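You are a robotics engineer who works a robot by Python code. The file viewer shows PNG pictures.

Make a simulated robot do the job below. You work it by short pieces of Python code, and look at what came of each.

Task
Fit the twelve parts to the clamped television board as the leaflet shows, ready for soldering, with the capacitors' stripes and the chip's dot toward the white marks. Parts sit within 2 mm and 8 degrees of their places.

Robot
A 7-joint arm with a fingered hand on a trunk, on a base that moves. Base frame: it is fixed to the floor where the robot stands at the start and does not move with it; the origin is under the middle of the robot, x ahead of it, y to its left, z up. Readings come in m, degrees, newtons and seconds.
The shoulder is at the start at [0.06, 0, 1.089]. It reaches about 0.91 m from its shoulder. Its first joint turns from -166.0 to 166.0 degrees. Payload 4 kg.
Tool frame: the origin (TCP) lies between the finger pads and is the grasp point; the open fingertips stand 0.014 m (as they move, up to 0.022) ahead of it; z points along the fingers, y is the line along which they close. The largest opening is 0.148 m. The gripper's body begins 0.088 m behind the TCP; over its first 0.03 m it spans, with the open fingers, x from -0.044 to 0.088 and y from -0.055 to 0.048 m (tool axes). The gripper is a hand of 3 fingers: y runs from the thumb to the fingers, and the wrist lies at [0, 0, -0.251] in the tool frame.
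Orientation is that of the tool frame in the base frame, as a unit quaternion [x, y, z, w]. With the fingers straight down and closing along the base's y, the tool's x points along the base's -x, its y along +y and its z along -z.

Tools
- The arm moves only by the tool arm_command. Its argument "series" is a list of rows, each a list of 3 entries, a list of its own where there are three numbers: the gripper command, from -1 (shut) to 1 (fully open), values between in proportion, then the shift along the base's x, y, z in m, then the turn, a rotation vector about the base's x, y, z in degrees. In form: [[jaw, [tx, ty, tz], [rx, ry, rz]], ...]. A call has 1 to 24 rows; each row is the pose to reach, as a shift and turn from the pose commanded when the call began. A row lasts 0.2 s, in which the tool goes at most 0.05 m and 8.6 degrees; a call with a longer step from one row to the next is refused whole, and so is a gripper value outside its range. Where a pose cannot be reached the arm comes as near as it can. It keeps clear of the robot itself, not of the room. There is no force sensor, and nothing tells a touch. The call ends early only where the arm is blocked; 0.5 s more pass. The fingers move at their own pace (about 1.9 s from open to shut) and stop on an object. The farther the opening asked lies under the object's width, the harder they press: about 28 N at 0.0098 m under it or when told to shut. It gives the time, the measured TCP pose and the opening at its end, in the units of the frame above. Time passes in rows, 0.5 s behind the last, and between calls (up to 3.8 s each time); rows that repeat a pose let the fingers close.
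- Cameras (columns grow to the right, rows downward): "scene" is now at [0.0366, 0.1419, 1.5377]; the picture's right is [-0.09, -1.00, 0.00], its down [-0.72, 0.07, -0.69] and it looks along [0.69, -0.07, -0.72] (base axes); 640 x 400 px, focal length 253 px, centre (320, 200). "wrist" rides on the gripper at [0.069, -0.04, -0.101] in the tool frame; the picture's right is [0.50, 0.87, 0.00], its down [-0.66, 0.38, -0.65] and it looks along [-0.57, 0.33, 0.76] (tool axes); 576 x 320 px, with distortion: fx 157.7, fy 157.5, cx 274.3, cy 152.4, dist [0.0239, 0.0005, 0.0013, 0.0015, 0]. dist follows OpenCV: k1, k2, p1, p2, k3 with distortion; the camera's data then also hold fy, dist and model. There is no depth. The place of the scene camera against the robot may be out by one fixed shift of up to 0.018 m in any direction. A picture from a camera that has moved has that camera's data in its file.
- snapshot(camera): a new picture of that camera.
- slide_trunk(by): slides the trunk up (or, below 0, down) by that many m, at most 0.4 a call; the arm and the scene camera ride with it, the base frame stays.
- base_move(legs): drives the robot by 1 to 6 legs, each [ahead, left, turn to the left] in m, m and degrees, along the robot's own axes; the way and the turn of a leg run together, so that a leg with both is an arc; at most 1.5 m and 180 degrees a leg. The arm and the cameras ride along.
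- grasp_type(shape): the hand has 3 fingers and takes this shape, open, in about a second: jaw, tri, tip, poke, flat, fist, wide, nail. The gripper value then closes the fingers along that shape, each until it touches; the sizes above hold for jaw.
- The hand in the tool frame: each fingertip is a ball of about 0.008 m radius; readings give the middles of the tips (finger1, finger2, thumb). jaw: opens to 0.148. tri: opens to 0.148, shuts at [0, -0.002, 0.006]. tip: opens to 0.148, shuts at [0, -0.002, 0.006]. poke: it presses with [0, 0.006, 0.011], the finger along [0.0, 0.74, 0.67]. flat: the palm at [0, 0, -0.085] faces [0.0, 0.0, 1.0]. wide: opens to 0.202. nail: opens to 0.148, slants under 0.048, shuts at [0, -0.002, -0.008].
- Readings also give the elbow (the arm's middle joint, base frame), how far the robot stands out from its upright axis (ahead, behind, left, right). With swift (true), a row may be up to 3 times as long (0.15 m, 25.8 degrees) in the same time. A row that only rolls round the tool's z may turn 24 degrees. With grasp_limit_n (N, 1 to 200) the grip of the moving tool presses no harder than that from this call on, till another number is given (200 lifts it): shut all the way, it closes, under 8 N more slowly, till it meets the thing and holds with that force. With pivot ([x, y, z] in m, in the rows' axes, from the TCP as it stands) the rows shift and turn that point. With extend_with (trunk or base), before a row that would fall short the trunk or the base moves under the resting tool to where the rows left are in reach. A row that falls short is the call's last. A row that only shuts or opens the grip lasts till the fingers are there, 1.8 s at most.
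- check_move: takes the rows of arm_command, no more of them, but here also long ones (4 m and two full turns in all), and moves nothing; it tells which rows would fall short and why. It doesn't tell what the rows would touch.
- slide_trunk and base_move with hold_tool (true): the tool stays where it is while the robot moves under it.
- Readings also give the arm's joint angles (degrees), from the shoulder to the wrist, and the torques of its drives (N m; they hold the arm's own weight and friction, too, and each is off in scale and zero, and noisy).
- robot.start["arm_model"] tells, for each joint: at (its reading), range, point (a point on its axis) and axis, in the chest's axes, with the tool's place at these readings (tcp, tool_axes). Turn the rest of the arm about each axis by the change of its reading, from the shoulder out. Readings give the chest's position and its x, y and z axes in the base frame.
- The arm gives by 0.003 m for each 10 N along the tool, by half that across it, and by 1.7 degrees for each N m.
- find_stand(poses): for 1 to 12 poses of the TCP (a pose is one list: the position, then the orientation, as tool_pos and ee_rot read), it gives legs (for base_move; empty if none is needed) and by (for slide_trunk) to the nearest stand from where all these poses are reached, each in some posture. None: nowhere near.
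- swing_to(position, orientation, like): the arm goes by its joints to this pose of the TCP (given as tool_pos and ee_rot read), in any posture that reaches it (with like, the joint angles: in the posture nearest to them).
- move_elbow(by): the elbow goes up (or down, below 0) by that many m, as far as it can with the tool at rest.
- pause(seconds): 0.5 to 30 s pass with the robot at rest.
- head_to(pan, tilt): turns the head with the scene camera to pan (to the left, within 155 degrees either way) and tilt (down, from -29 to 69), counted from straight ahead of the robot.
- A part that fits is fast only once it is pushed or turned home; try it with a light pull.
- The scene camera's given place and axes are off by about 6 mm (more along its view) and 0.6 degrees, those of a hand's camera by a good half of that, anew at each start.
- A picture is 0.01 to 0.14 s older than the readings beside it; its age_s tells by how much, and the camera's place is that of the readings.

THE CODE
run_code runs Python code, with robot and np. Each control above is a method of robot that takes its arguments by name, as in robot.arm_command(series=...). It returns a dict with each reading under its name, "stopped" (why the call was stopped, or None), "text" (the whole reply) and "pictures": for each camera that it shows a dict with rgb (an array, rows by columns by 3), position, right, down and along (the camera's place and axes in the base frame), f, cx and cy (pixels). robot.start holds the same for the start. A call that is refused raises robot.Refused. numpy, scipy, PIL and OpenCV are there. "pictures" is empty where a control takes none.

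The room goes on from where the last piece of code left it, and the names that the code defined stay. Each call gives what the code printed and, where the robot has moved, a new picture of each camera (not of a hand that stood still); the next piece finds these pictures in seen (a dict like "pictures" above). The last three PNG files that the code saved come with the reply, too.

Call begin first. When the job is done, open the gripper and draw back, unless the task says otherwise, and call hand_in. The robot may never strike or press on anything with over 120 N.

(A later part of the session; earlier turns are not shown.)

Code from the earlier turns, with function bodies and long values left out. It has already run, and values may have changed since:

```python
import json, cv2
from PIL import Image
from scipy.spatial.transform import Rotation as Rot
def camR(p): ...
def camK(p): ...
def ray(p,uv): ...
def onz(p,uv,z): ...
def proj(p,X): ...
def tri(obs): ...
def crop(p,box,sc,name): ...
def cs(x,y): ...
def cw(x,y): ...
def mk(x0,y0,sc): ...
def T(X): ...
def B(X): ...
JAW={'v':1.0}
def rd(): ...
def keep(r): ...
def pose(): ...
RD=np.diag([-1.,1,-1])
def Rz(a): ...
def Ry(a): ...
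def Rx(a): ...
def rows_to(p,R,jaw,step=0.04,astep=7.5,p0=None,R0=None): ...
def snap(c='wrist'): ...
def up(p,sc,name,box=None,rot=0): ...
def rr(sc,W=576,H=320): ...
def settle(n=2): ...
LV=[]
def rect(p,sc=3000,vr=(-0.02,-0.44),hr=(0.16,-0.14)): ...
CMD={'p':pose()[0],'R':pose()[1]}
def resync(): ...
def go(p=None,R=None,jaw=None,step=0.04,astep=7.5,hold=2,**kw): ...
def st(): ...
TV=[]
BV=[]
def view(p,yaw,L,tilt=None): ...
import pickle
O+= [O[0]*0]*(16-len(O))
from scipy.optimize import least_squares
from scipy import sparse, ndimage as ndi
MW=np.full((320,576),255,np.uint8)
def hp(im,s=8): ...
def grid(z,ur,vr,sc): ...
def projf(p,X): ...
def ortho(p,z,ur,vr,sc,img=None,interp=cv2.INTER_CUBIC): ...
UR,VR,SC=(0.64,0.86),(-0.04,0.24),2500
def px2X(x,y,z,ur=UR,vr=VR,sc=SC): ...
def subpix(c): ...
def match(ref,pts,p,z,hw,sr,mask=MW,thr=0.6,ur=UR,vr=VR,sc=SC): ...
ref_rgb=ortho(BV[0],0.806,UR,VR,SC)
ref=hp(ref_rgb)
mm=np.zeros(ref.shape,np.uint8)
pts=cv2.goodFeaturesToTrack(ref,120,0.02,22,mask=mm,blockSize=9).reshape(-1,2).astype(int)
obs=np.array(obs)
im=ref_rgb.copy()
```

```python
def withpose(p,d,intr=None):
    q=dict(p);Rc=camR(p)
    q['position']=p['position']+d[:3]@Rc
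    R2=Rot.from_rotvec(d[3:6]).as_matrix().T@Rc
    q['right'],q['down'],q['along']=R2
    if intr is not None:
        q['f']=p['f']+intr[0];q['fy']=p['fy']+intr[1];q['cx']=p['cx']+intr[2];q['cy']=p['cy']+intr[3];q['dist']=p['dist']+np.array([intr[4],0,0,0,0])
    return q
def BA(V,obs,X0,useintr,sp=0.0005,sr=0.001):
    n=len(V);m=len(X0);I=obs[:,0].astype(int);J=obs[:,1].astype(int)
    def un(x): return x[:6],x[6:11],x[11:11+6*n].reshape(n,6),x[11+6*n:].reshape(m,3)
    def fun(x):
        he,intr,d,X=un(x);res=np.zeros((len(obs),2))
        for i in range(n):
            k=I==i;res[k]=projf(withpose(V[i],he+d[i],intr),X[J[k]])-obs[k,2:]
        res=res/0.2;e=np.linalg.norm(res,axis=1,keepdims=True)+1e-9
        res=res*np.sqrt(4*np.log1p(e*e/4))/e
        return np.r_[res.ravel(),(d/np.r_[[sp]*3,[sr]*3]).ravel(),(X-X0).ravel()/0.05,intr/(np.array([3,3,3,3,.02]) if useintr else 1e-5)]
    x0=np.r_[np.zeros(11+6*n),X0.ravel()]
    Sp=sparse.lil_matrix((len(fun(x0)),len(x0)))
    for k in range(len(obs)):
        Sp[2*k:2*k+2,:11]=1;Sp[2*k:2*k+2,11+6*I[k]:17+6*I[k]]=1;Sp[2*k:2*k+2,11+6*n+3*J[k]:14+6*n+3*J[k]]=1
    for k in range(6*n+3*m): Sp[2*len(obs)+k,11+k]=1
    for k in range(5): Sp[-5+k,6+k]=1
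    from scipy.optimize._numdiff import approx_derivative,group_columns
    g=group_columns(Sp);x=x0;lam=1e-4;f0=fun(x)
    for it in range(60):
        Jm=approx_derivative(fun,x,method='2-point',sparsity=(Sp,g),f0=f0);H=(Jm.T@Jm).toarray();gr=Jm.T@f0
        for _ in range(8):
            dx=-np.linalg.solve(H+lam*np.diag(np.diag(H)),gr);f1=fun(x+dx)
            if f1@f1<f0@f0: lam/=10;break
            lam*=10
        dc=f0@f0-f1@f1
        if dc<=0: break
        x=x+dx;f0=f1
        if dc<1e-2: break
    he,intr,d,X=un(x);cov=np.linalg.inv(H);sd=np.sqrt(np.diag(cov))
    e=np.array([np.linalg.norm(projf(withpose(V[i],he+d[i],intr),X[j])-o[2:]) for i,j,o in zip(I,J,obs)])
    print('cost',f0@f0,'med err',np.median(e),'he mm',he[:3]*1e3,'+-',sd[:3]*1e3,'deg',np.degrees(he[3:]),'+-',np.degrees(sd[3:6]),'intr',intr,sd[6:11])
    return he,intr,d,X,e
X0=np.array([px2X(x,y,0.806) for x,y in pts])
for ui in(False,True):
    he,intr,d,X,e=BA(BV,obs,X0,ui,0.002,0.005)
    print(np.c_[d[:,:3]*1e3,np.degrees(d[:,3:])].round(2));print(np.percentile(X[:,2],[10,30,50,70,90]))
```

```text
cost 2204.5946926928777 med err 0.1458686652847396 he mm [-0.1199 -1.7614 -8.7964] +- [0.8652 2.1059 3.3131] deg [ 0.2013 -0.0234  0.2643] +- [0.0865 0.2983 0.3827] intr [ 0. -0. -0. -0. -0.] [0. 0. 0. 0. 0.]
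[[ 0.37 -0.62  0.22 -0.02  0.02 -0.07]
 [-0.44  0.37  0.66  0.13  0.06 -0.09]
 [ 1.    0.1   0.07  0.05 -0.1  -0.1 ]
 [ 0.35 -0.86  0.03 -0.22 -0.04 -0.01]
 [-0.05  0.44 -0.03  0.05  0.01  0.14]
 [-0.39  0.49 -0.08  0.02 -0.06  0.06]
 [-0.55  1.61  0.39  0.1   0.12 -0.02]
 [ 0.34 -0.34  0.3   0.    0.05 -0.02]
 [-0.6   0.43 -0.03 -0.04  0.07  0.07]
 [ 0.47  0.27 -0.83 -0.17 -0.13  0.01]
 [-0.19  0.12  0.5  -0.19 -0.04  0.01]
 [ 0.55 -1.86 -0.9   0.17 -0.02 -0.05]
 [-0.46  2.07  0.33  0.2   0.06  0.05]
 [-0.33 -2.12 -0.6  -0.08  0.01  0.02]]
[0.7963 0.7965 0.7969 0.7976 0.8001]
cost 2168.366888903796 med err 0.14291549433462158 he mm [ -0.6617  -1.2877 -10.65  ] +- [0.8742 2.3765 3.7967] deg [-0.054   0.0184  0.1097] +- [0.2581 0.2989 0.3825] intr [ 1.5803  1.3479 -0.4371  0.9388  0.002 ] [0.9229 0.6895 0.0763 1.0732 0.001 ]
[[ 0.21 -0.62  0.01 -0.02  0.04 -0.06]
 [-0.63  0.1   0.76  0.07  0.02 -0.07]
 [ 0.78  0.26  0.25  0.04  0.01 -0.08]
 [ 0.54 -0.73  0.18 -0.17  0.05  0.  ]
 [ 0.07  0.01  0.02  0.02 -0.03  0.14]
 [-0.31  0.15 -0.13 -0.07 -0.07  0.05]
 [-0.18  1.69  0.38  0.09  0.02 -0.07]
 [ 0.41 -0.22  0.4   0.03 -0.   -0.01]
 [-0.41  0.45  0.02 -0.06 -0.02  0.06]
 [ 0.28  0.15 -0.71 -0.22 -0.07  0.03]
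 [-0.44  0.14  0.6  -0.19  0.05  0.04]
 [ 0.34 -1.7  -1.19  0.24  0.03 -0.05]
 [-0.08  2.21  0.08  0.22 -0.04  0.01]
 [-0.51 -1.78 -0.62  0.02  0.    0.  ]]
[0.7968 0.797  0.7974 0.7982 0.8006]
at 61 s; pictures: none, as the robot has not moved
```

```python
cmds=[([0.73,0.10,0.90],-30,0),([0.72,0.16,0.86],-30,0),([0.72,0.04,0.86],-30,0),([0.80,0.04,0.86],-30,0),([0.80,0.16,0.86],-30,0),([0.74,0.10,0.88],15,0),([0.74,0.07,0.88],60,0),([0.75,0.12,0.86],-75,0),([0.75,0.12,0.87],-120,0),([0.74,0.10,0.87],-165,0),([0.74,0.10,0.87],-210,0),([0.70,0.10,0.90],-210,-20),([0.74,0.10,0.90],-120,0),([0.72,0.10,0.87],-30,20)]
for p,c in zip(BV,cmds): p['cp']=np.array(c[0]);p['cR']=Ry(c[2])@Rz(c[1])@RD
CT=np.mean([p['tR'].T@(p['position']-p['tp']) for p in BV],0)
CR=Rot.from_matrix([camR(p)@p['tR'] for p in BV]).mean().as_matrix()
print(CT,CR)
print(np.array([p['tR'].T@(p['position']-p['tp'])-CT for p in BV]).std(0)*1e3)
print(np.array([p['position']-p['cR']@CT-p['cp'] for p in BV])*1e3)
def fromtool(p,tp,tR):
    q=dict(p);q['position']=tp+tR@CT;q['right'],q['down'],q['along']=CR@tR.T;return q
for name,V in(('tool',[fromtool(p,p['tp'],p['tR']) for p in BV]),('cmd',[fromtool(p,p['cp'],p['cR']) for p in BV])):
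    he,intr,d,X,e=BA(V,obs,X0,False,0.001,0.002)
    print(name);print(np.c_[[d[i,:3]@camR(V[i])*1e3 for i in range(len(V))],np.degrees(d[:,3:])].round(2));print(np.percentile(X[:,2],[10,30,50,70,90]))
```

```text
[ 0.0692 -0.0395 -0.1001] [[ 0.4996  0.8663  0.0002]
 [-0.6552  0.378  -0.6541]
 [-0.5667  0.3266  0.7564]]
[0.9276 0.9891 0.7926]
[[ 4.4512  2.614  -3.0375]
 [ 4.8191  1.3121 -2.5375]
 [ 4.1306  4.5422 -2.2375]
 [ 0.7501  2.8838 -2.6375]
 [ 2.1058  1.5418 -3.4375]
 [ 0.4592  1.7532 -3.7375]
 [ 2.4093  1.5081 -4.1375]
 [ 1.5086  0.1826 -1.8375]
 [ 0.8636  1.8394 -2.2375]
 [ 0.5465  1.1993 -3.3375]
 [ 1.2837  1.9097 -2.4375]
 [-0.0202  3.6383 -4.5331]
 [ 1.6243  3.0979 -3.8375]
 [ 2.2673  2.4307 -1.5331]]
cost 2238.2315775268344 med err 0.14581360688441694 he mm [-0.3464 -3.3087 -7.2675] +- [0.4403 1.307  1.9137] deg [ 0.1996 -0.0132  0.2494] +- [0.042  0.1471 0.1881] intr [ 0. -0. -0. -0. -0.] [0. 0. 0. 0. 0.]
tool
[[-0.94  0.37 -0.06 -0.02 -0.08  0.03]
 [ 0.75 -0.29 -0.72  0.08 -0.01  0.  ]
 [ 0.68  1.    0.25  0.05 -0.15 -0.01]
 [ 0.43  0.28 -0.07 -0.12 -0.07  0.11]
 [-0.11  0.2   1.16 -0.02 -0.04  0.12]
 [ 0.2   0.12 -0.15  0.01 -0.02  0.01]
 [ 1.2  -0.24 -0.64  0.07  0.03  0.02]
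 [-0.7  -0.31 -0.    0.02  0.05 -0.04]
 [-0.89  0.97 -0.95 -0.01  0.08 -0.1 ]
 [ 0.83 -0.8  -0.16 -0.13  0.04 -0.03]
 [-0.78 -0.23  0.99 -0.07  0.01 -0.14]
 [ 0.46  0.12 -0.11  0.08  0.02 -0.12]
 [ 0.02 -1.15  0.96  0.04  0.07  0.01]
 [-1.09  0.01  0.01  0.02  0.05  0.13]]
[0.7928 0.793  0.7934 0.7941 0.7966]
cost 2264.005750782596 med err 0.1472980716041825 he mm [-0.2252 -3.4951 -8.0883] +- [0.4426 1.3082 1.9126] deg [0.2333 0.0236 0.3457] +- [0.042  0.1465 0.1871] intr [ 0. -0. -0. -0. -0.] [0. 0. 0. 0. 0.]
cmd
[[ 1.15  0.57 -0.27 -0.04 -0.09  0.01]
 [ 2.25 -0.15 -0.32  0.08 -0.02 -0.02]
 [ 1.03  1.86  0.08  0.06 -0.16 -0.03]
 [-0.81 -0.41 -0.41 -0.08 -0.09  0.09]
 [ 0.92  0.5  -0.5  -0.   -0.05  0.11]
 [-1.52 -1.18 -0.34 -0.09 -0.02  0.18]
 [ 0.67 -0.84 -0.36  0.04  0.14 -0.01]
 [-0.24 -0.55  0.35 -0.02  0.16  0.03]
 [-0.76  0.65  0.84  0.    0.11  0.02]
 [ 0.12 -0.59  0.36 -0.11  0.09 -0.11]
 [-0.06 -0.16  0.22 -0.07  0.01 -0.12]
 [-0.41  0.45 -0.81  0.05  0.07 -0.11]
 [-0.46  0.34  0.44  0.17 -0.01 -0.  ]
 [-1.72 -0.37  1.21  0.01 -0.14 -0.05]]
[0.7937 0.7939 0.7943 0.7951 0.7975]
at 61 s; pictures: none, as the robot has not moved
```

```python
go([0.72,0.10,0.93],Rz(-30)@RD)
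SH={}
for sh in('jaw','tri','tip','nail'):
    keep(robot.grasp_type(shape=sh))
    for j in(0,-0.5,-0.7,-0.85,-1):
        go(jaw=j,hold=2);p=snap();SH[sh,j]=p
        print(sh,j,rd()['finger_gap'],rd()['fingertips'],((pose()[0]-CMD['p'])*1e3).round(1))
rows=[np.hstack([SH[sh,j]['rgb'][60:260,180:380] for j in(0,-0.5,-0.7,-0.85,-1)]) for sh in('jaw','tri','tip','nail')]
Image.fromarray(np.vstack(rows)).resize((1500,1200),Image.BICUBIC).save('a.png')
```

```text
jaw 0 0.0738 [[0.039, 0.0221, 0.0063], [-0.0384, 0.0219, 0.0054], [-0.0002, -0.0445, 0.0059]] [ 0.2  2.3 -3.9]
jaw -0.5 0.0362 [[0.0218, 0.0122, 0.0063], [-0.0214, 0.0126, 0.0061], [0.0002, -0.0257, 0.0055]] [ 0.2  2.3 -3.9]
jaw -0.7 0.0214 [[0.0165, 0.0099, 0.0066], [-0.0157, 0.009, 0.006], [-0.0006, -0.0196, 0.0057]] [ 0.2  2.3 -3.9]
jaw -0.85 0.0121 [[0.0108, 0.0061, 0.0058], [-0.0106, 0.0075, 0.0063], [0.0001, -0.0143, 0.0064]] [ 0.2  2.3 -3.9]
jaw -1 0.0 [[0.0053, 0.0038, 0.0064], [-0.0053, 0.004, 0.0058], [-0.0004, -0.0052, 0.006]] [ 0.2  2.3 -3.9]
tri 0 0.0736 [[0.0386, 0.0222, 0.0057], [-0.0387, 0.0228, 0.0062], [0.0004, -0.0443, 0.0058]] [ 0.2  2.3 -3.9]
tri -0.5 0.0361 [[0.0231, 0.0134, 0.0059], [-0.023, 0.0133, 0.0063], [-0.0003, -0.0256, 0.0058]] [ 0.2  2.3 -3.9]
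tri -0.7 0.0206 [[0.0151, 0.0094, 0.0053], [-0.0143, 0.0088, 0.0054], [-0.0003, -0.0175, 0.0063]] [ 0.2  2.3 -3.9]
tri -0.85 0.0108 [[0.0111, 0.0063, 0.0054], [-0.0113, 0.007, 0.0061], [-0.0007, -0.0135, 0.0061]] [ 0.2  2.3 -3.9]
tri -1 0.0001 [[0.0045, 0.0028, 0.0055], [-0.0049, 0.0029, 0.0051], [0.0003, -0.0045, 0.0054]] [ 0.2  2.3 -3.9]
tip 0 0.0733 [[0.0394, 0.0225, 0.0065], [-0.0382, 0.0221, 0.0055], [-0.0005, -0.045, 0.0065]] [ 0.2  2.3 -3.9]
tip -0.5 0.0374 [[0.0222, 0.0128, 0.0063], [-0.0222, 0.0133, 0.0057], [0.0007, -0.0258, 0.0061]] [ 0.2  2.3 -3.9]
tip -0.7 0.0215 [[0.0149, 0.0095, 0.0051], [-0.0132, 0.0081, 0.0052], [-0.0003, -0.0184, 0.0058]] [ 0.2  2.3 -3.9]
tip -0.85 0.0113 [[0.0111, 0.0065, 0.0063], [-0.0107, 0.0058, 0.0051], [0.0003, -0.0133, 0.0056]] [ 0.2  2.3 -3.9]
tip -1 0.0002 [[0.0047, 0.0039, 0.006], [-0.0053, 0.0037, 0.0065], [0.0, -0.0057, 0.0055]] [ 0.2  2.3 -3.9]
nail 0 0.0731 [[0.0393, 0.022, 0.0061], [-0.0391, 0.022, 0.0057], [-0.0004, -0.0443, 0.0061]] [ 0.2  2.3 -3.9]
nail -0.5 0.0367 [[0.0225, 0.013, -0.0083], [-0.0227, 0.0126, -0.0091], [0.0007, -0.0265, -0.0077]] [ 0.2  2.3 -3.9]
nail -0.7 0.0224 [[0.016, 0.0085, -0.0086], [-0.0156, 0.0093, -0.009], [0.0006, -0.0188, -0.0092]] [ 0.2  2.3 -3.9]
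nail -0.85 0.011 [[0.011, 0.0069, -0.0075], [-0.0112, 0.0065, -0.008], [-0.0002, -0.0131, -0.0085]] [ 0.2  2.3 -3.9]
nail -1 0.0 [[0.0048, 0.0028, -0.0084], [-0.0047, 0.0023, -0.0076], [0.0006, -0.0052, -0.0087]] [ 0.2  2.3 -3.9]
at 97 s; pictures: scene, wrist, a.png
```

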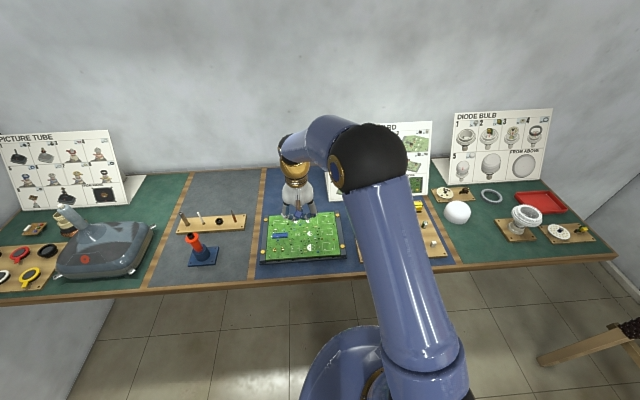

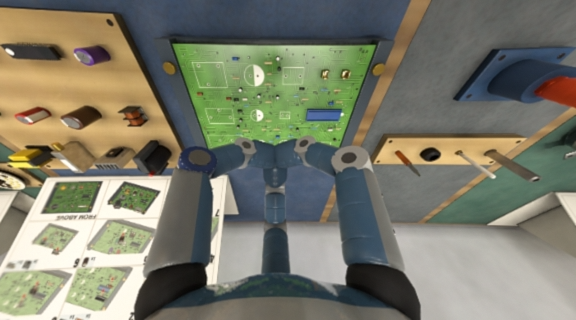

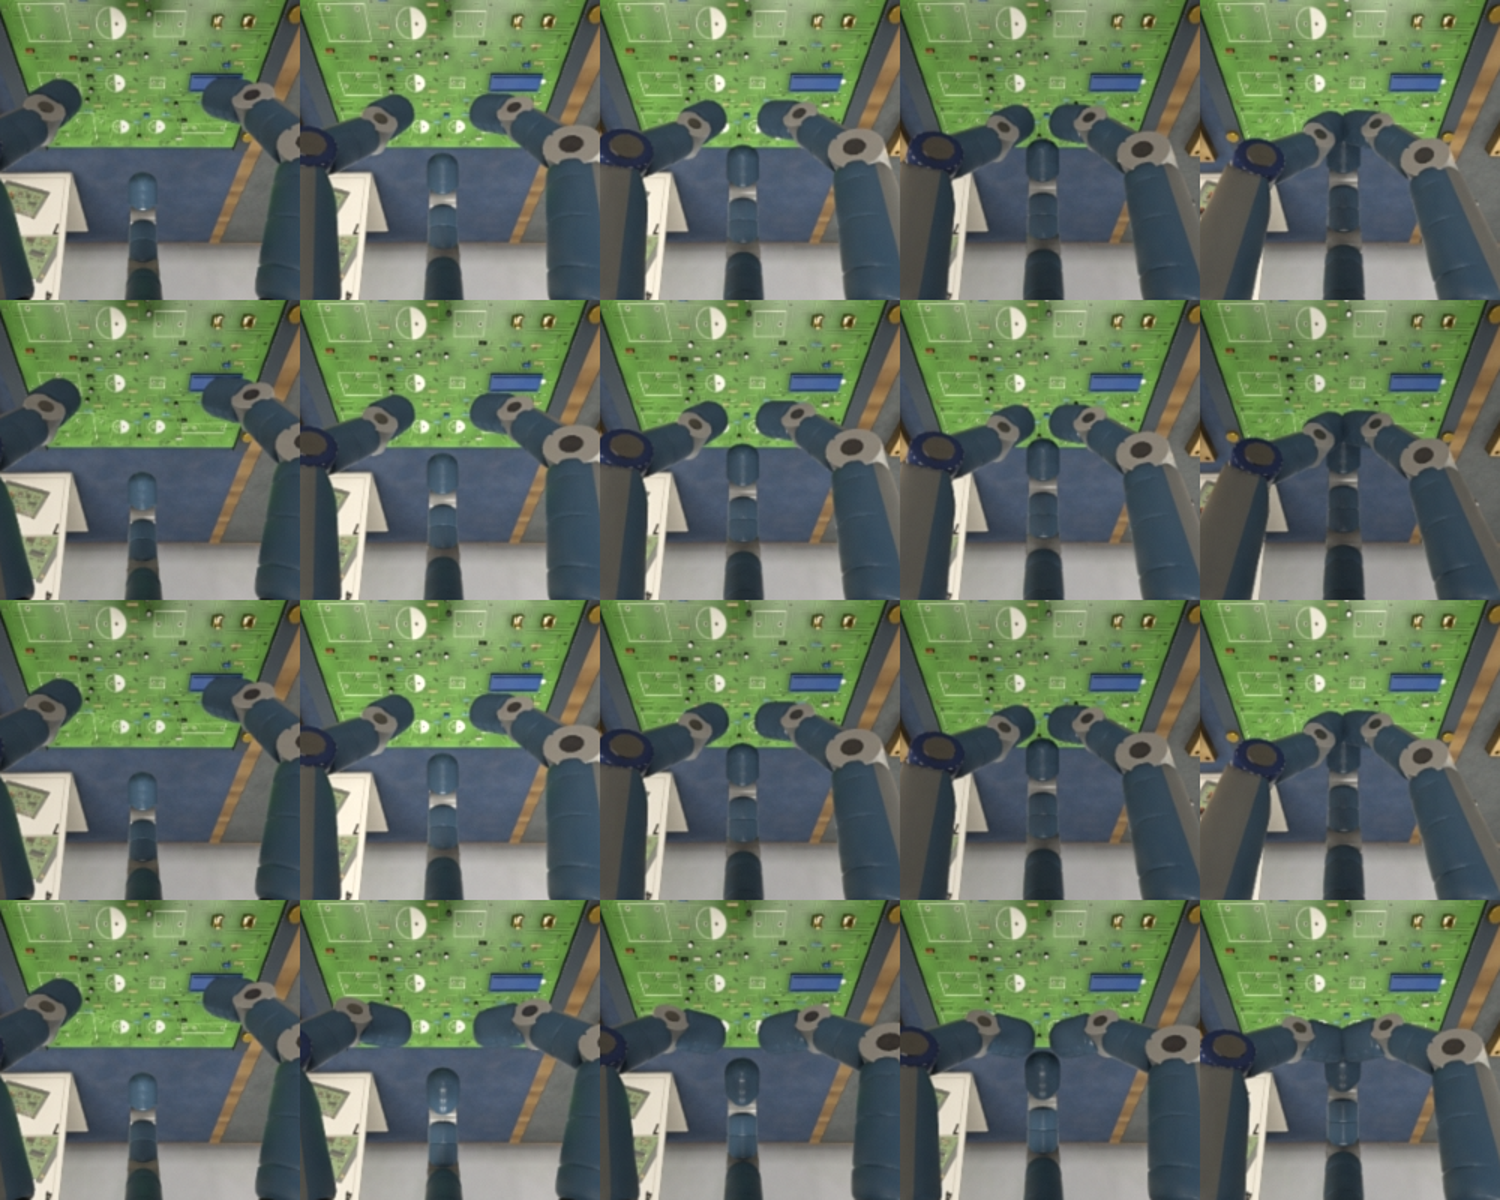

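```python
HE=np.r_[np.array([-0.35,-3.3,-7.3])*1e-3,np.radians([0.2,-0.01,0.25])]
def toolcam(he=None):
    q=dict(BV[0]);q['position']=CT.copy();q['right'],q['down'],q['along']=CR
    return withpose(q,HE if he is None else he)
def ball(cam,c,r,n=60):
    d=c-cam['position'];L=np.linalg.norm(d);d/=L
    a=np.cross(d,[1,0,0.1]);a/=np.linalg.norm(a);b=np.cross(d,a);t=np.linspace(0,2*np.pi,n)
    return projf(cam,c+r*L/np.sqrt(L*L-r*r)*(np.cos(t)[:,None]*a+np.sin(t)[:,None]*b))
def overlay(rgb,box,sc,curves,pts=()):
    x0,y0,x1,y1=[int(v) for v in box]
    M=np.array([[sc,0,(0.5-x0)*sc-.5],[0,sc,(0.5-y0)*sc-.5]],float)
    im=cv2.warpAffine(rgb,M,((x1-x0)*sc,(y1-y0)*sc),flags=cv2.INTER_CUBIC)
    for uv,col in curves:
        q=np.clip((np.asarray(uv)-[x0,y0]+.5)*sc-.5,-1e4,1e4)
        cv2.polylines(im,[(q*16).astype(np.int32)],False,col,1,cv2.LINE_AA,4)
    for uv,col in pts:
        q=(np.asarray(uv)-[x0,y0]+.5)*sc-.5
        cv2.drawMarker(im,tuple(int(round(v)) for v in q),col,cv2.MARKER_CROSS,9,1)
    return im
ims=[]
for k in[('tip',0),('tip',-0.5),('jaw',-0.7),('tip',-0.85)]:
    p=SH[k];r_=0.008+0.074*(k[1]+1)/2
    tips=[np.array([r_*np.cos(a),r_*np.sin(a),0.006]) for a in np.radians([30,150,270])]
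    cv=[(ball(toolcam(),t,0.008),(255,0,0)) for t in tips]+[(ball(toolcam(np.zeros(6)),t,0.008),(255,255,0)) for t in tips]
    ims.append(overlay(p['rgb'],(205,105,345,205),6,cv))
Image.fromarray(np.vstack([np.hstack(ims[:2]),np.hstack(ims[2:])])).save('a.png')
```

```text
at 97 s; pictures: a.png
```

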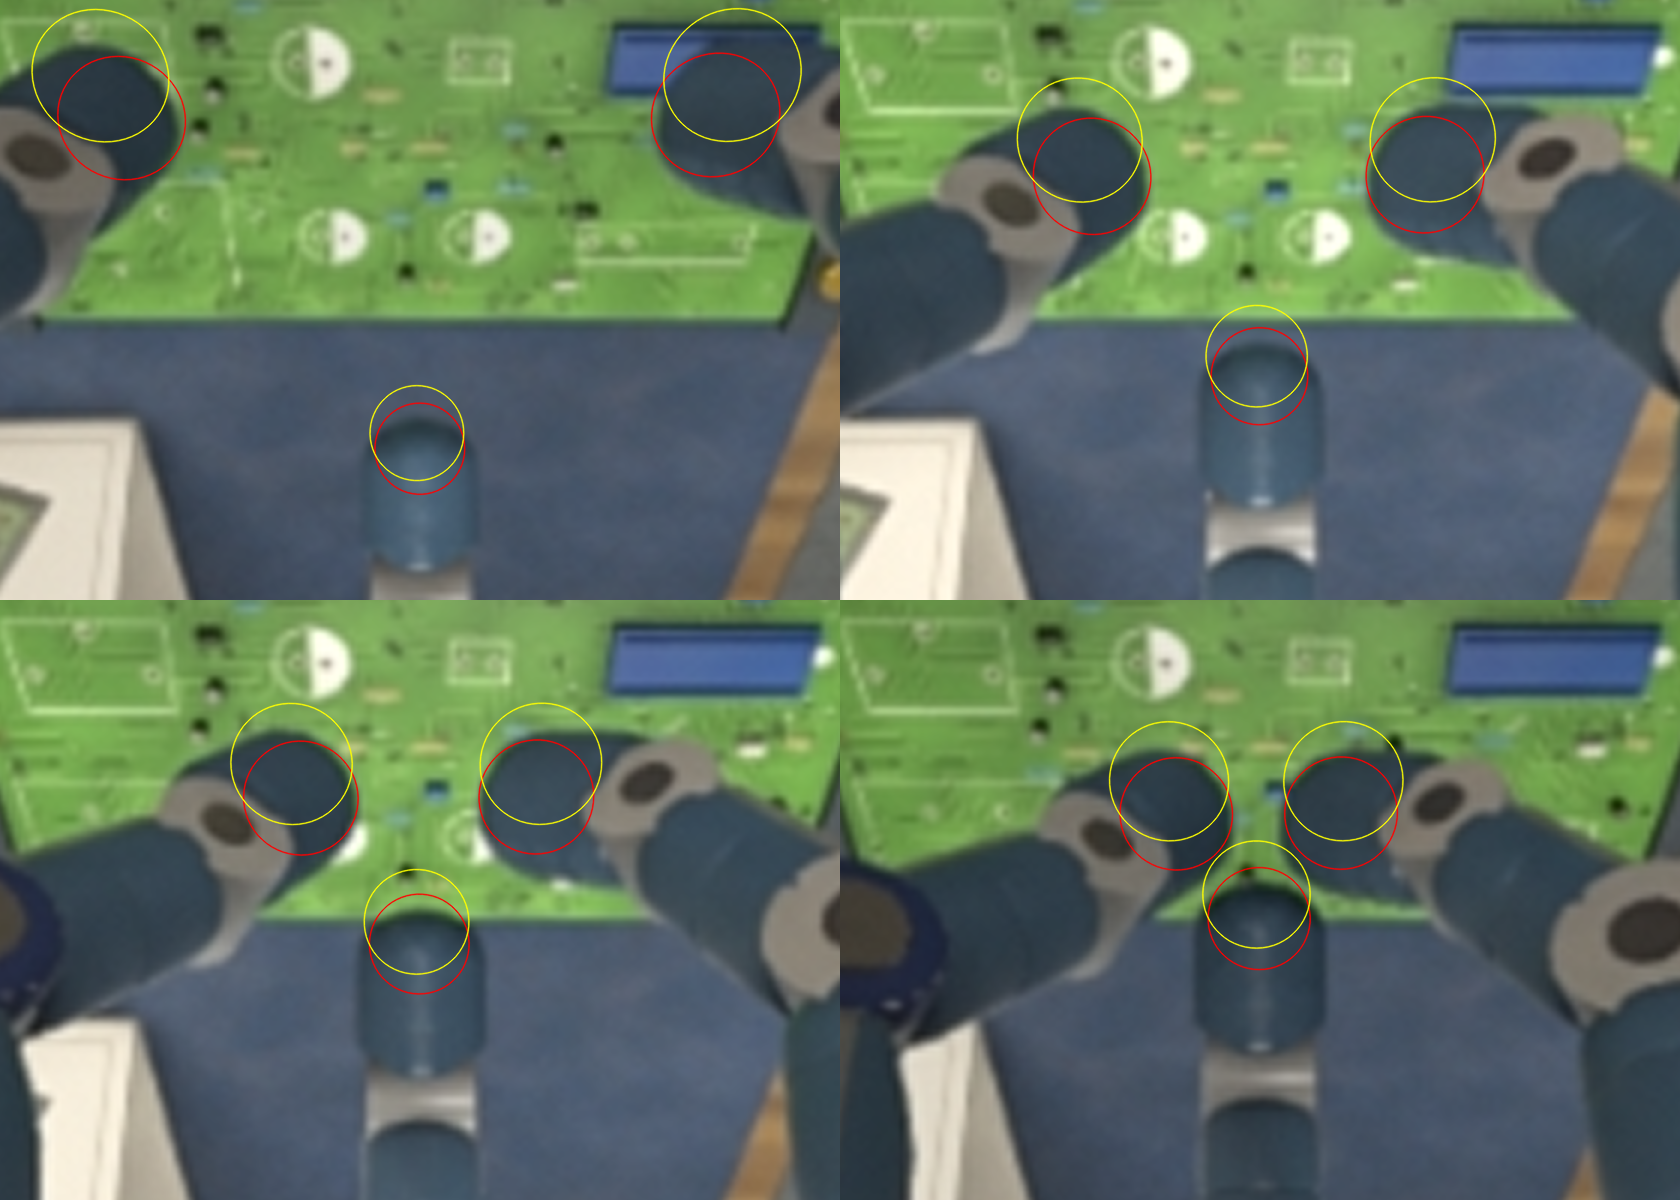

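```python
def prior(p):
    # mean of the two noisy pose readings -> tool pose
    R2=(CR.T@camR(p)).T
    Rm=Rot.from_matrix([p['tR'],R2]).mean().as_matrix()
    tp=.5*(p['tp']+p['position']-Rm@CT)
    return fromtool(p,tp,Rm)
V=[prior(p) for p in BV]
he,intr,d,X,e=BA(V,obs,X0,False,0.0005,0.0015)
BP=[withpose(V[i],he+d[i]) for i in range(len(V))]
k=X[:,2]<np.percentile(X[:,2],50)
A=np.c_[np.ones(k.sum()),X[k,0]-0.75,X[k,1]-0.1];co=np.linalg.lstsq(A,X[k,2],rcond=None)[0];print('plane',co,(A@co-X[k,2]).std())
def mosaic(PS,z,ur,vr,sc,masks=None,pw=4):
    G=grid(z,ur,vr,sc);acc=0;ws=0
    for i,p in enumerate(PS):
        uv=projf(p,G).astype(np.float32);uv=np.clip(uv,-1e4,1e4)
        im=cv2.remap(p['rgb'],uv[...,0],uv[...,1],cv2.INTER_LANCZOS4).astype(np.float32)
        mk_=(MW if masks is None else masks[i]).copy();mk_[:2]=0;mk_[-2:]=0;mk_[:,:2]=0;mk_[:,-2:]=0
        dm=np.minimum(cv2.distanceTransform(mk_,cv2.DIST_L2,3)/12,1)
        m=cv2.remap(dm,uv[...,0],uv[...,1],cv2.INTER_LINEAR)
        gx=np.gradient(uv,axis=0);gy=np.gradient(uv,axis=1)
        a=(gx**2).sum(-1);b=(gx*gy).sum(-1);c=(gy**2).sum(-1);smin=np.sqrt(np.maximum((a+c)/2-np.sqrt(((a-c)/2)**2+b*b),0))
        w=m*(smin*sc/1000)**pw;acc=acc+im*w[...,None];ws=ws+w
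    return np.clip(acc/(ws[...,None]+1e-12),0,255).astype(np.uint8)
ZB=co[0]
M=mosaic(BP,ZB,UR,VR,5000);Image.fromarray(M).save('a.png')
```

```text
cost 2252.3698956755634 med err 0.14917135079031268 he mm [-0.1786 -5.2204 -4.8791] +- [0.2709 0.7486 1.0573] deg [ 0.1993 -0.0453  0.2982] +- [0.0354 0.0989 0.125 ] intr [ 0. -0. -0. -0. -0.] [0. 0. 0. 0. 0.]
plane [0.7899 0.0004 0.0019] 0.0015894724492184688
at 97 s; pictures: a.png
```

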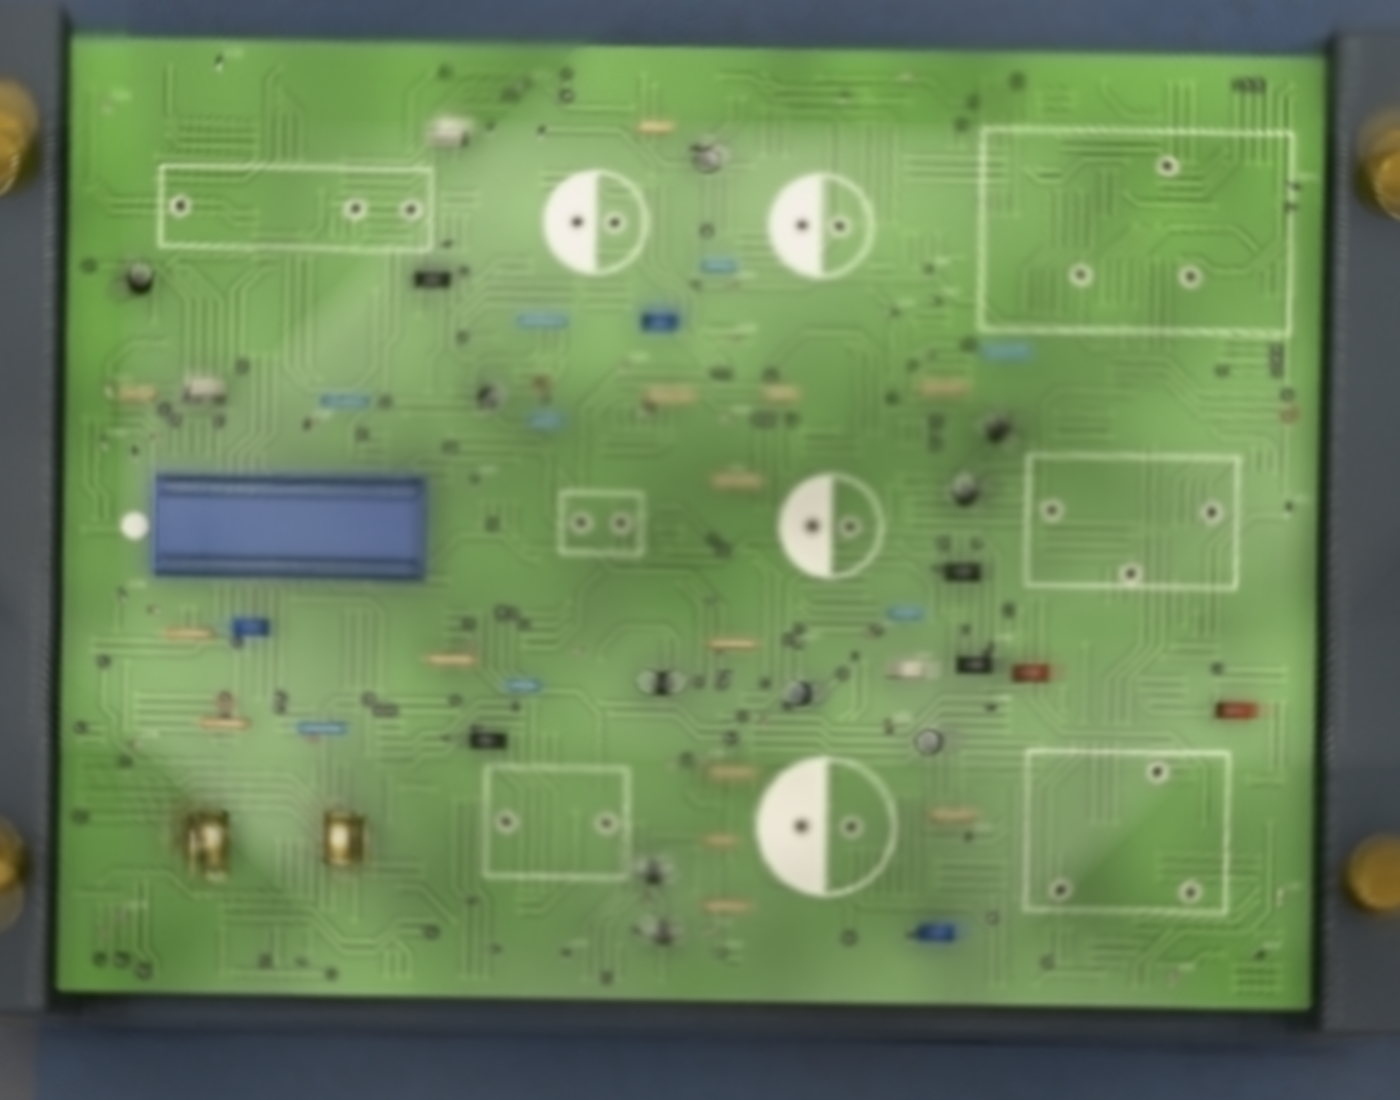

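```python
raised=[(450,131),(657,127),(709,157),(718,266),(139,277),(432,279),(541,321),(660,321),(1007,351),(137,393),(204,385),(345,400),(488,397),(546,421),(670,395),(782,393),(944,387),(997,431),(737,480),(965,488),(962,572),(905,613),(187,634),(251,627),(452,660),(523,686),(733,644),(661,682),(800,692),(912,668),(974,664),(1031,672),(1237,710),(224,722),(322,728),(487,740),(929,741),(732,771),(720,840),(728,906),(653,873),(659,932),(952,815),(937,932)]
FM=np.zeros((1100,1400),np.uint8);cv2.fillPoly(FM,[np.array([[95,60],[1300,72],[1290,985],[85,970]])],255)
for x,y in raised: cv2.ellipse(FM,(x,y),(40,28),0,0,360,0,-1)
cv2.rectangle(FM,(148,450),(450,602),0,-1)
for x,y in[(207,840),(344,838)]: cv2.circle(FM,(x,y),55,0,-1)
FMs=cv2.GaussianBlur(FM[::2,::2].astype(np.float32)/255,(0,0),2)
def hp(im,s=5):
    g=im.astype(np.float32); g=g[...,0]*.4+g[...,2]*.4+g[...,1]*.2 if g.ndim==3 else g
    return cv2.GaussianBlur(g,(0,0),1.2)-cv2.GaussianBlur(g,(0,0),s)
def mkmap(PS,z,ur,vr,sc,flat,masks=None,N=150,q=0.004,md=20):
    rgb=mosaic(PS,z,ur,vr,sc,masks);ref=hp(rgb)*flat
    pts=cv2.goodFeaturesToTrack(ref,N,q,md,mask=(flat>0.8).astype(np.uint8),blockSize=11).reshape(-1,2).astype(int)
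    return dict(rgb=rgb,ref=ref,pts=pts,z=z,ur=ur,vr=vr,sc=sc,flat=flat)
def matchmap(mp,p,mask,hw,sr,thr=0.55):
    a=(mp['z'],mp['ur'],mp['vr'],mp['sc'])
    o=hp(ortho(p,*a));m=ortho(p,*a,mask,cv2.INTER_NEAREST);ref=mp['ref'];out=[]
    for j,(x,y) in enumerate(mp['pts']):
        if min(x,y)<hw+sr or x+hw+sr>=o.shape[1] or y+hw+sr>=o.shape[0]: continue
        if m[y-hw-2:y+hw+3,x-hw-2:x+hw+3].min()==0: continue
        c=cv2.matchTemplate(o[y-hw-sr:y+hw+sr+1,x-hw-sr:x+hw+sr+1],ref[y-hw:y+hw+1,x-hw:x+hw+1],cv2.TM_CCOEFF_NORMED)
        s_=subpix(c)
        if s_ is None or s_[2]<thr: continue
        out.append((j,px2X(x,y,*a),projf(p,px2X(x+s_[0]-sr,y+s_[1]-sr,*a)),s_[2]))
    return out
def locate(p0,mp,mask=MW,sp=0.0012,sr=0.002,srs=(12,4),hw=15,verbose=False):
    d=np.zeros(6)
    for s_ in srs:
        o=matchmap(mp,withpose(p0,d),mask,hw,s_)
        if len(o)<4: print('locate: too few',len(o));q=dict(p0);q['n']=0;return q
        X=np.array([a[1] for a in o]);U=np.array([a[2] for a in o])
        fun=lambda d,fs:np.r_[((projf(withpose(p0,d),X)-U)/fs).ravel(),d/np.r_[[sp]*3,[sr]*3]/2]
        for fs in(1.0,0.3): d=least_squares(fun,d,args=(fs,),loss='cauchy',x_scale=1e-3).x
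    q=withpose(p0,d);e=np.linalg.norm(projf(q,X)-U,axis=1);q['n']=int((e<0.5).sum());q['e']=float(np.median(e));q['d']=d
    if verbose: print('loc n',q['n'],'/',len(e),'med',round(q['e'],2),'shift mm',((q['position']-p0['position'])*1e3).round(2),'deg',np.degrees(d[3:]).round(2))
    return q
BM=mkmap(BP,ZB,UR,VR,2500,FMs)
for it in range(2):
    ob=np.array([(i,o[0],*o[2]) for i,p in enumerate(BP) for o in matchmap(BM,p,MW,15,5)])
    used=np.array([j for j in range(len(BM['pts'])) if (ob[:,1]==j).sum()>=5]);ob=ob[np.isin(ob[:,1],used)];ob[:,1]=np.searchsorted(used,ob[:,1])
    X0=np.array([px2X(x,y,BM['z']) for x,y in BM['pts'][used]])
    he,intr,d,X,e=BA(V,ob,X0,it==0,0.0005,0.0015)
    BP=[withpose(V[i],he+d[i]) for i in range(len(V))] if it else BP
    A=np.c_[np.ones(len(X)),X[:,0]-0.75,X[:,1]-0.1];co=np.linalg.lstsq(A,X[:,2],rcond=None)[0];print(len(X),'plane',co,(A@co-X[:,2]).std())
ZB=co[0];BM=mkmap(BP,ZB,UR,VR,2500,FMs);HE=he.copy()
print(np.c_[[d[i,:3]@camR(V[i])*1e3 for i in range(len(V))],np.degrees(d[:,3:])].round(2))
for i in range(0,14,3): q=locate(withpose(V[i],HE),BM,verbose=True);print('   vs BA',((q['position']-BP[i]['position'])*1e3).round(2))
```

```text
cost 950.353018593645 med err 0.1098285633357316 he mm [-0.6728 -6.4898 -3.8087] +- [0.2642 0.93   1.3386] deg [ 0.1805 -0.0227  0.2542] +- [0.1194 0.093  0.1192] intr [ 0.2322  0.3178 -0.3681 -0.2413 -0.0003] [0.4444 0.3934 0.0559 0.4818 0.0006]
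127 plane [ 0.7888 -0.0011  0.0003] 0.00023336267872292886
cost 1008.7197323132986 med err 0.11737656056628927 he mm [-0.252  -5.9234 -3.9856] +- [0.2543 0.727  1.0343] deg [ 0.1689 -0.0348  0.3268] +- [0.0319 0.0928 0.1186] intr [ 0. -0. -0. -0. -0.] [0. 0. 0. 0. 0.]
127 plane [ 0.7892 -0.0013  0.0001] 0.00022969078174647957
[[-0.72  0.11 -0.04  0.03  0.01 -0.  ]
 [ 0.37 -0.16 -0.37  0.04  0.01  0.  ]
 [-0.06  0.53 -0.07 -0.01 -0.03 -0.  ]
 [ 0.27  0.1  -0.21  0.01 -0.03  0.04]
 [ 0.1   0.11  0.56  0.03 -0.04  0.08]
 [ 0.12 -0.39  0.13 -0.03 -0.    0.03]
 [ 0.55  0.08  0.01  0.04  0.   -0.05]
 [-0.29  0.42 -0.46 -0.04 -0.01 -0.07]
 [-0.51  0.64 -0.46 -0.03  0.02 -0.02]
 [ 0.43 -0.47  0.51 -0.    0.01  0.02]
 [-0.41 -0.07  0.4  -0.07 -0.03 -0.07]
 [ 0.17 -0.04 -0.29  0.04  0.02 -0.04]
 [-0.06 -0.81  0.53 -0.02  0.04  0.02]
 [ 0.04 -0.01 -0.23  0.02  0.02  0.06]]
loc n 108 / 114 med 0.16 shift mm [-1.09  0.18 -0.26] deg [-0.07 -0.01  0.01]
   vs BA [-0.37  0.07 -0.22]
loc n 82 / 85 med 0.12 shift mm [ 0.35 -0.04 -0.17] deg [0.03 0.02 0.04]
   vs BA [ 0.08 -0.14  0.04]
loc n 103 / 106 med 0.13 shift mm [0.65 0.02 0.02] deg [ 0.02  0.03 -0.06]
   vs BA [ 0.1  -0.06  0.02]
loc n 109 / 112 med 0.11 shift mm [ 0.32 -0.47  0.54] deg [0.02 0.03 0.04]
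   vs BA [-0.11 -0.    0.02]
loc n 101 / 104 med 0.15 shift mm [-0.27 -1.02  0.6 ] deg [0.04 0.08 0.05]
   vs BA [-0.21 -0.21  0.07]
at 97 s; pictures: none, as the robot has not moved
```

```python
for L in(BV,TV,LV):
    for p in L: p['cx']=274.3-0.4;p['cy']=152.4-0.4
V=[prior(p) for p in BV]
he,intr,d,X,e=BA(V,ob,X0,False,0.0005,0.0015)
BP=[withpose(V[i],he+d[i]) for i in range(len(V))];ZB=float(np.median(X[:,2]));HE=he.copy();BM=mkmap(BP,ZB,UR,VR,2500,FMs);print(ZB)
_snap=snap
def snap(c='wrist'):
    p=_snap(c)
    if c=='wrist': p['cx']-=0.4;p['cy']-=0.4
    p['cp'],p['cR']=CMD['p'].copy(),CMD['R'].copy();p['gap']=rd()['finger_gap'];p['tq']=rd()['joint torques']
    return p
def boardmask(p):
    a=cv2.GaussianBlur(p['rgb'],(0,0),0.8).astype(int);r,g,b=a[...,0],a[...,1],a[...,2]
    m=(((g>r+6)&(g>b+18))|((g>165)&(b>140))).astype(np.uint8)*255
    m=cv2.morphologyEx(m,cv2.MORPH_CLOSE,np.ones((7,7),np.uint8));m[275:]=0
    return m
def cam0(p): return withpose(prior(p),HE)
def toolpose(q):
    tc=toolcam();R=camR(q).T@camR(tc);return q['position']-R@tc['position'],R
def lookB(verbose=False):
    p=snap();q=locate(cam0(p),BM,boardmask(p),verbose=verbose);q['P'],q['R']=toolpose(q);return q
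keep(robot.grasp_type(shape='tip'))
go([0.812,0.014,0.83],Rz(-30)@RD,jaw=-0.75,hold=4)
for z in(0.82,0.815,0.813,0.811,0.810,0.809,0.808,0.807):
    go([0.812,0.014,z],hold=3);q=lookB()
    print(z,'true',q['P'],'true-cmd',((q['P']-CMD['p'])*1e3).round(2),'read-cmd',((q['tp']-CMD['p'])*1e3).round(1),q['n'],'tip over board',round((q['P'][2]-0.014-ZB)*1e3,2),q['tq'],np.array(q['tips'])[:,2])
```

```text
cost 952.0443788080162 med err 0.10916595755296021 he mm [-0.7055 -6.403  -3.3795] +- [0.2543 0.7265 1.033 ] deg [ 0.2695 -0.0224  0.2478] +- [0.0319 0.0927 0.1186] intr [-0.  0.  0.  0. -0.] [0. 0. 0. 0. 0.]
0.7886509273996585
0.82 true [0.8115 0.0156 0.8163] true-cmd [-0.49  1.58 -3.66] read-cmd [-0.1  1.8 -3.2] 49 tip over board 13.69 [0.24, -20.11, 0.24, -4.96, 0.0, 0.02, -0.03] [0.0063 0.0056 0.0058]
0.815 true [0.8122 0.0158 0.8109] true-cmd [ 0.23  1.75 -4.14] read-cmd [ 0.2  1.6 -4. ] 51 tip over board 8.21 [0.26, -19.92, 0.22, -5.11, 0.01, 0.05, -0.02] [0.0063 0.0056 0.0058]
0.813 true [0.8122 0.0148 0.8087] true-cmd [ 0.18  0.81 -4.26] read-cmd [ 1.2  1.3 -3.8] 48 tip over board 6.09 [0.17, -19.84, 0.16, -5.11, 0.0, 0.06, -0.02] [0.0063 0.0056 0.0058]
0.811 true [0.8133 0.0149 0.8074] true-cmd [ 1.3   0.89 -3.62] read-cmd [ 2.   1.4 -4.4] 46 tip over board 4.73 [0.3, -19.89, 0.28, -5.1, 0.02, 0.05, -0.03] [0.0063 0.0056 0.0058]
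0.81 true [0.8135 0.016  0.8061] true-cmd [ 1.49  1.99 -3.93] read-cmd [ 1.3  2.6 -3.2] 43 tip over board 3.42 [0.38, -19.87, 0.15, -5.04, 0.01, 0.07, -0.02] [0.0063 0.0056 0.0058]
0.809 true [0.8136 0.015  0.8048] true-cmd [ 1.55  1.03 -4.22] read-cmd [ 1.8  0.8 -4.1] 46 tip over board 2.13 [0.34, -19.65, 0.16, -5.03, 0.01, 0.04, -0.03] [0.0063 0.0056 0.0058]
0.808 true [0.8136 0.015  0.8049] true-cmd [ 1.56  1.04 -3.15] read-cmd [ 1.8  0.9 -3. ] 47 tip over board 2.2 [0.32, -19.66, 0.18, -5.14, 0.0, 0.07, -0.05] [0.0063 0.0056 0.0058]
0.807 true [0.8127 0.0142 0.8048] true-cmd [ 0.67  0.21 -2.16] read-cmd [ 1.1 -0.3 -1.9] 45 tip over board 2.19 [0.09, -18.23, 0.09, -4.55, 0.03, 0.0, -0.03] [0.0063 0.0056 0.0059]
at 108 s; pictures: scene, wrist
```

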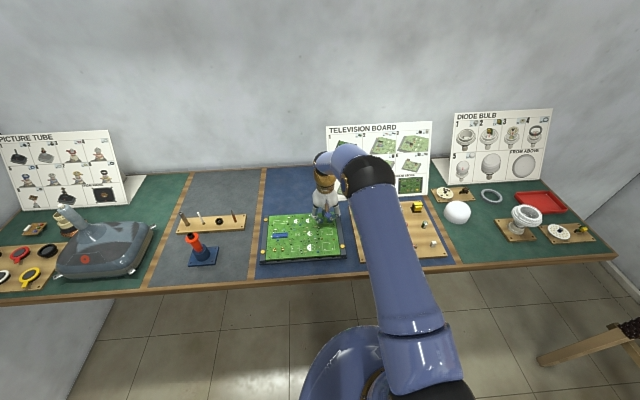

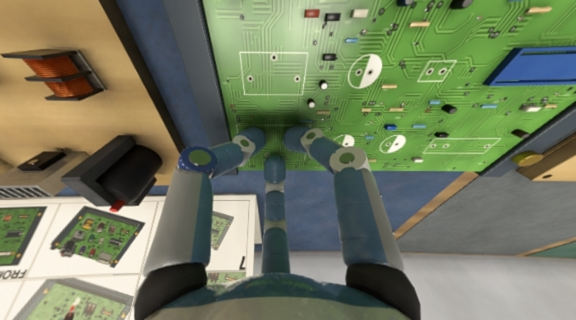

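```python
dz=0.00215
HE[:3]+=camR(toolcam(np.zeros(6)))@np.array([0,0,-dz])
ZB+=dz;BM['z']=ZB
for p in BP: p['position']=p['position']+[0,0,dz]
print(toolcam()['position'],ZB)
go([0.78,0.08,0.835],hold=4)
def rep(tag):
    q=lookB();print(tag,'t',rd()['t'],'true-cmd',((q['P']-CMD['p'])*1e3).round(2),'rot',Rot.from_matrix(q['R']@CMD['R'].T).as_rotvec(degrees=True).round(2),'read-cmd',((q['tp']-CMD['p'])*1e3).round(1),q['n'],rd()['chest position']);return q
rep('0');rep('same')
go(hold=3);rep('zero move');go(hold=3);rep('zero move')
keep(robot.pause(seconds=2));rep('pause')
for dd in([.3,0,0],[.3,0,0],[.3,0,0],[0,.3,0],[0,.3,0],[0,.3,0],[0,0,-.5],[0,0,-.5],[0,0,-2],[0,0,-2],[0,0,-5],[0,0,5],[0,0,-5],[0,0,5]):
    go(CMD['p']+np.array(dd)*1e-3,hold=3);rep(dd)
```

```text
[ 0.0749 -0.0436 -0.1007] 0.7908009273996585
0 t 109.2 true-cmd [ 1.67  1.2  -1.08] rot [ 0.27  0.06 -0.15] read-cmd [3.  0.6 0.3] 47 [0.1811, -0.0173, 1.0887]
same t 109.2 true-cmd [ 1.67  1.2  -1.07] rot [ 0.28  0.05 -0.15] read-cmd [3.  0.6 0.3] 49 [0.1811, -0.0173, 1.0887]
zero move t 110.1 true-cmd [ 1.72  1.18 -1.12] rot [ 0.27  0.07 -0.13] read-cmd [3.  0.5 0.3] 49 [0.1811, -0.0173, 1.0887]
zero move t 111.0 true-cmd [ 1.72  1.16 -1.11] rot [ 0.27  0.06 -0.13] read-cmd [3.  0.5 0.3] 48 [0.1811, -0.0173, 1.0887]
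pause t 113.0 true-cmd [ 1.72  1.15 -1.11] rot [ 0.28  0.06 -0.13] read-cmd [3.  0.5 0.3] 51 [0.1811, -0.0173, 1.0887]
[0.3, 0, 0] t 113.9 true-cmd [ 1.42  1.15 -1.12] rot [ 0.27  0.06 -0.14] read-cmd [2.7 0.5 0.3] 50 [0.1811, -0.0173, 1.0887]
[0.3, 0, 0] t 114.8 true-cmd [ 1.25  1.26 -1.39] rot [ 0.26  0.08 -0.14] read-cmd [2.6 0.6 0. ] 50 [0.1811, -0.0173, 1.0887]
[0.3, 0, 0] t 115.7 true-cmd [ 1.88  0.31 -1.63] rot [ 0.25 -0.02 -0.12] read-cmd [ 1.9  0.8 -0.8] 52 [0.1811, -0.0173, 1.0887]
[0, 0.3, 0] t 116.6 true-cmd [ 1.88  0.04 -1.6 ] rot [ 0.24 -0.04 -0.12] read-cmd [ 1.9  0.5 -0.8] 52 [0.1811, -0.0173, 1.0887]
[0, 0.3, 0] t 117.5 true-cmd [ 2.07  0.82 -1.91] rot [ 0.24 -0.03 -0.12] read-cmd [ 2.3  1.3 -1.1] 48 [0.1811, -0.0173, 1.0887]
[0, 0.3, 0] t 118.4 true-cmd [ 1.15  0.69 -2.19] rot [ 0.26 -0.   -0.13] read-cmd [ 1.9 -0.9 -1.4] 47 [0.1811, -0.0173, 1.0887]
[0, 0, -0.5] t 119.3 true-cmd [ 1.32  0.81 -2.08] rot [ 0.24  0.06 -0.13] read-cmd [ 1.9 -0.8 -1.2] 51 [0.1811, -0.0173, 1.0887]
[0, 0, -0.5] t 120.2 true-cmd [ 1.58  1.04 -2.21] rot [ 0.28  0.06 -0.14] read-cmd [ 2.   0.9 -0.9] 49 [0.1811, -0.0173, 1.0887]
[0, 0, -2] t 121.1 true-cmd [ 1.6   1.14 -2.44] rot [ 0.28 -0.03 -0.14] read-cmd [ 2.   1.3 -1.4] 45 [0.1811, -0.0173, 1.0887]
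[0, 0, -2] t 122.0 true-cmd [ 1.66  1.32 -2.43] rot [ 0.24 -0.04 -0.13] read-cmd [ 1.5  0.8 -2. ] 44 [0.1811, -0.0173, 1.0887]
[0, 0, -5] t 122.9 true-cmd [ 1.74  1.41 -2.53] rot [ 0.27  0.01 -0.13] read-cmd [ 1.2  0.6 -2.7] 43 [0.1811, -0.0173, 1.0887]
[0, 0, 5] t 123.9 true-cmd [ 1.    1.77 -2.93] rot [ 0.24 -0.1  -0.14] read-cmd [ 1.1  1.4 -3.7] 43 [0.181, -0.0173, 1.0888]
[0, 0, -5] t 124.8 true-cmd [ 1.05  0.88 -2.44] rot [ 0.25  0.07 -0.12] read-cmd [ 1.6  1.2 -2.4] 41 [0.1811, -0.0173, 1.0887]
[0, 0, 5] t 125.7 true-cmd [ 1.3   1.53 -1.96] rot [ 0.25 -0.03 -0.13] read-cmd [ 2.3  2.6 -2. ] 46 [0.1811, -0.0173, 1.0887]
at 126 s; pictures: scene, wrist
```

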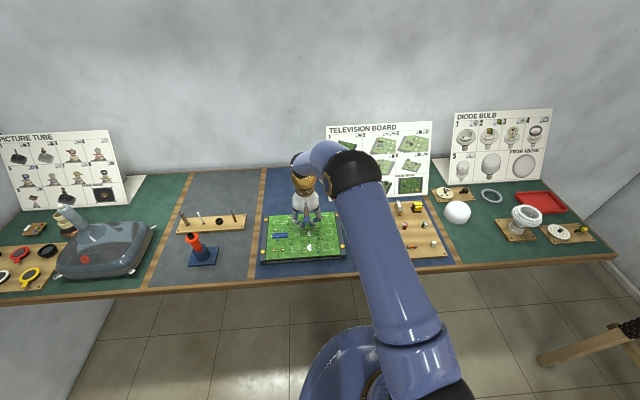

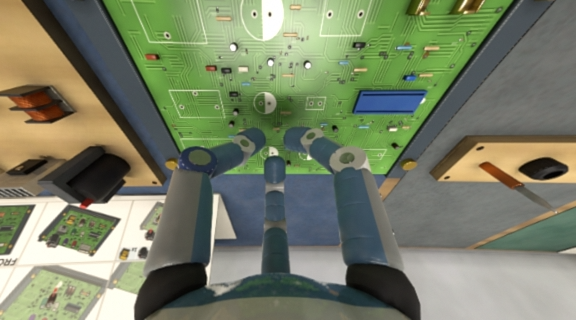

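```python
go([0.76,0.05,0.88]);keep(robot.grasp_type(shape='wide'));JAW['v']=1.0
TV=[]
def view(p,yaw,L,tilt=None):
    R=Rz(yaw)@RD
    if tilt is not None: R=tilt@R
    go(p,R,hold=4);L.append(snap())
for p,y in[([0.74,-0.05,0.87],-30),([0.80,-0.18,0.86],-30),([0.80,-0.31,0.86],-30),([0.69,-0.31,0.85],-30),([0.69,-0.18,0.85],-30),([0.72,-0.25,0.86],15),([0.70,-0.30,0.86],55),([0.78,-0.18,0.86],55),([0.74,-0.24,0.86],-75),([0.78,-0.30,0.86],-120),([0.68,-0.18,0.86],-120),([0.74,-0.24,0.86],-165),([0.68,-0.30,0.86],-210),([0.68,-0.18,0.86],-210),([0.79,-0.18,0.86],-210),([0.79,-0.30,0.86],-210)]:
    view(p,y,TV)
st()
go([0.72,-0.22,0.88],Rz(-120)@RD);go(R=Rz(-30)@RD)
TP=[cam0(p) for p in TV]
up(TV[1],2.5,'a.png',rot=180);up(TV[4],2.5,'b.png',rot=180);up(TV[15],2.5,'c.png',rot=180)
```

```text
t 159.0 p [ 0.7909 -0.2992  0.8557] err mm [ 0.9  0.8 -4.3] rerr [-0.12  0.3  -0.04] gap 0.2007 q [6.4, 63.9, -34.8, 59.4, 34.0, 65.8, 81.3]
at 165 s; pictures: scene, wrist, a.png, b.png, c.png
```

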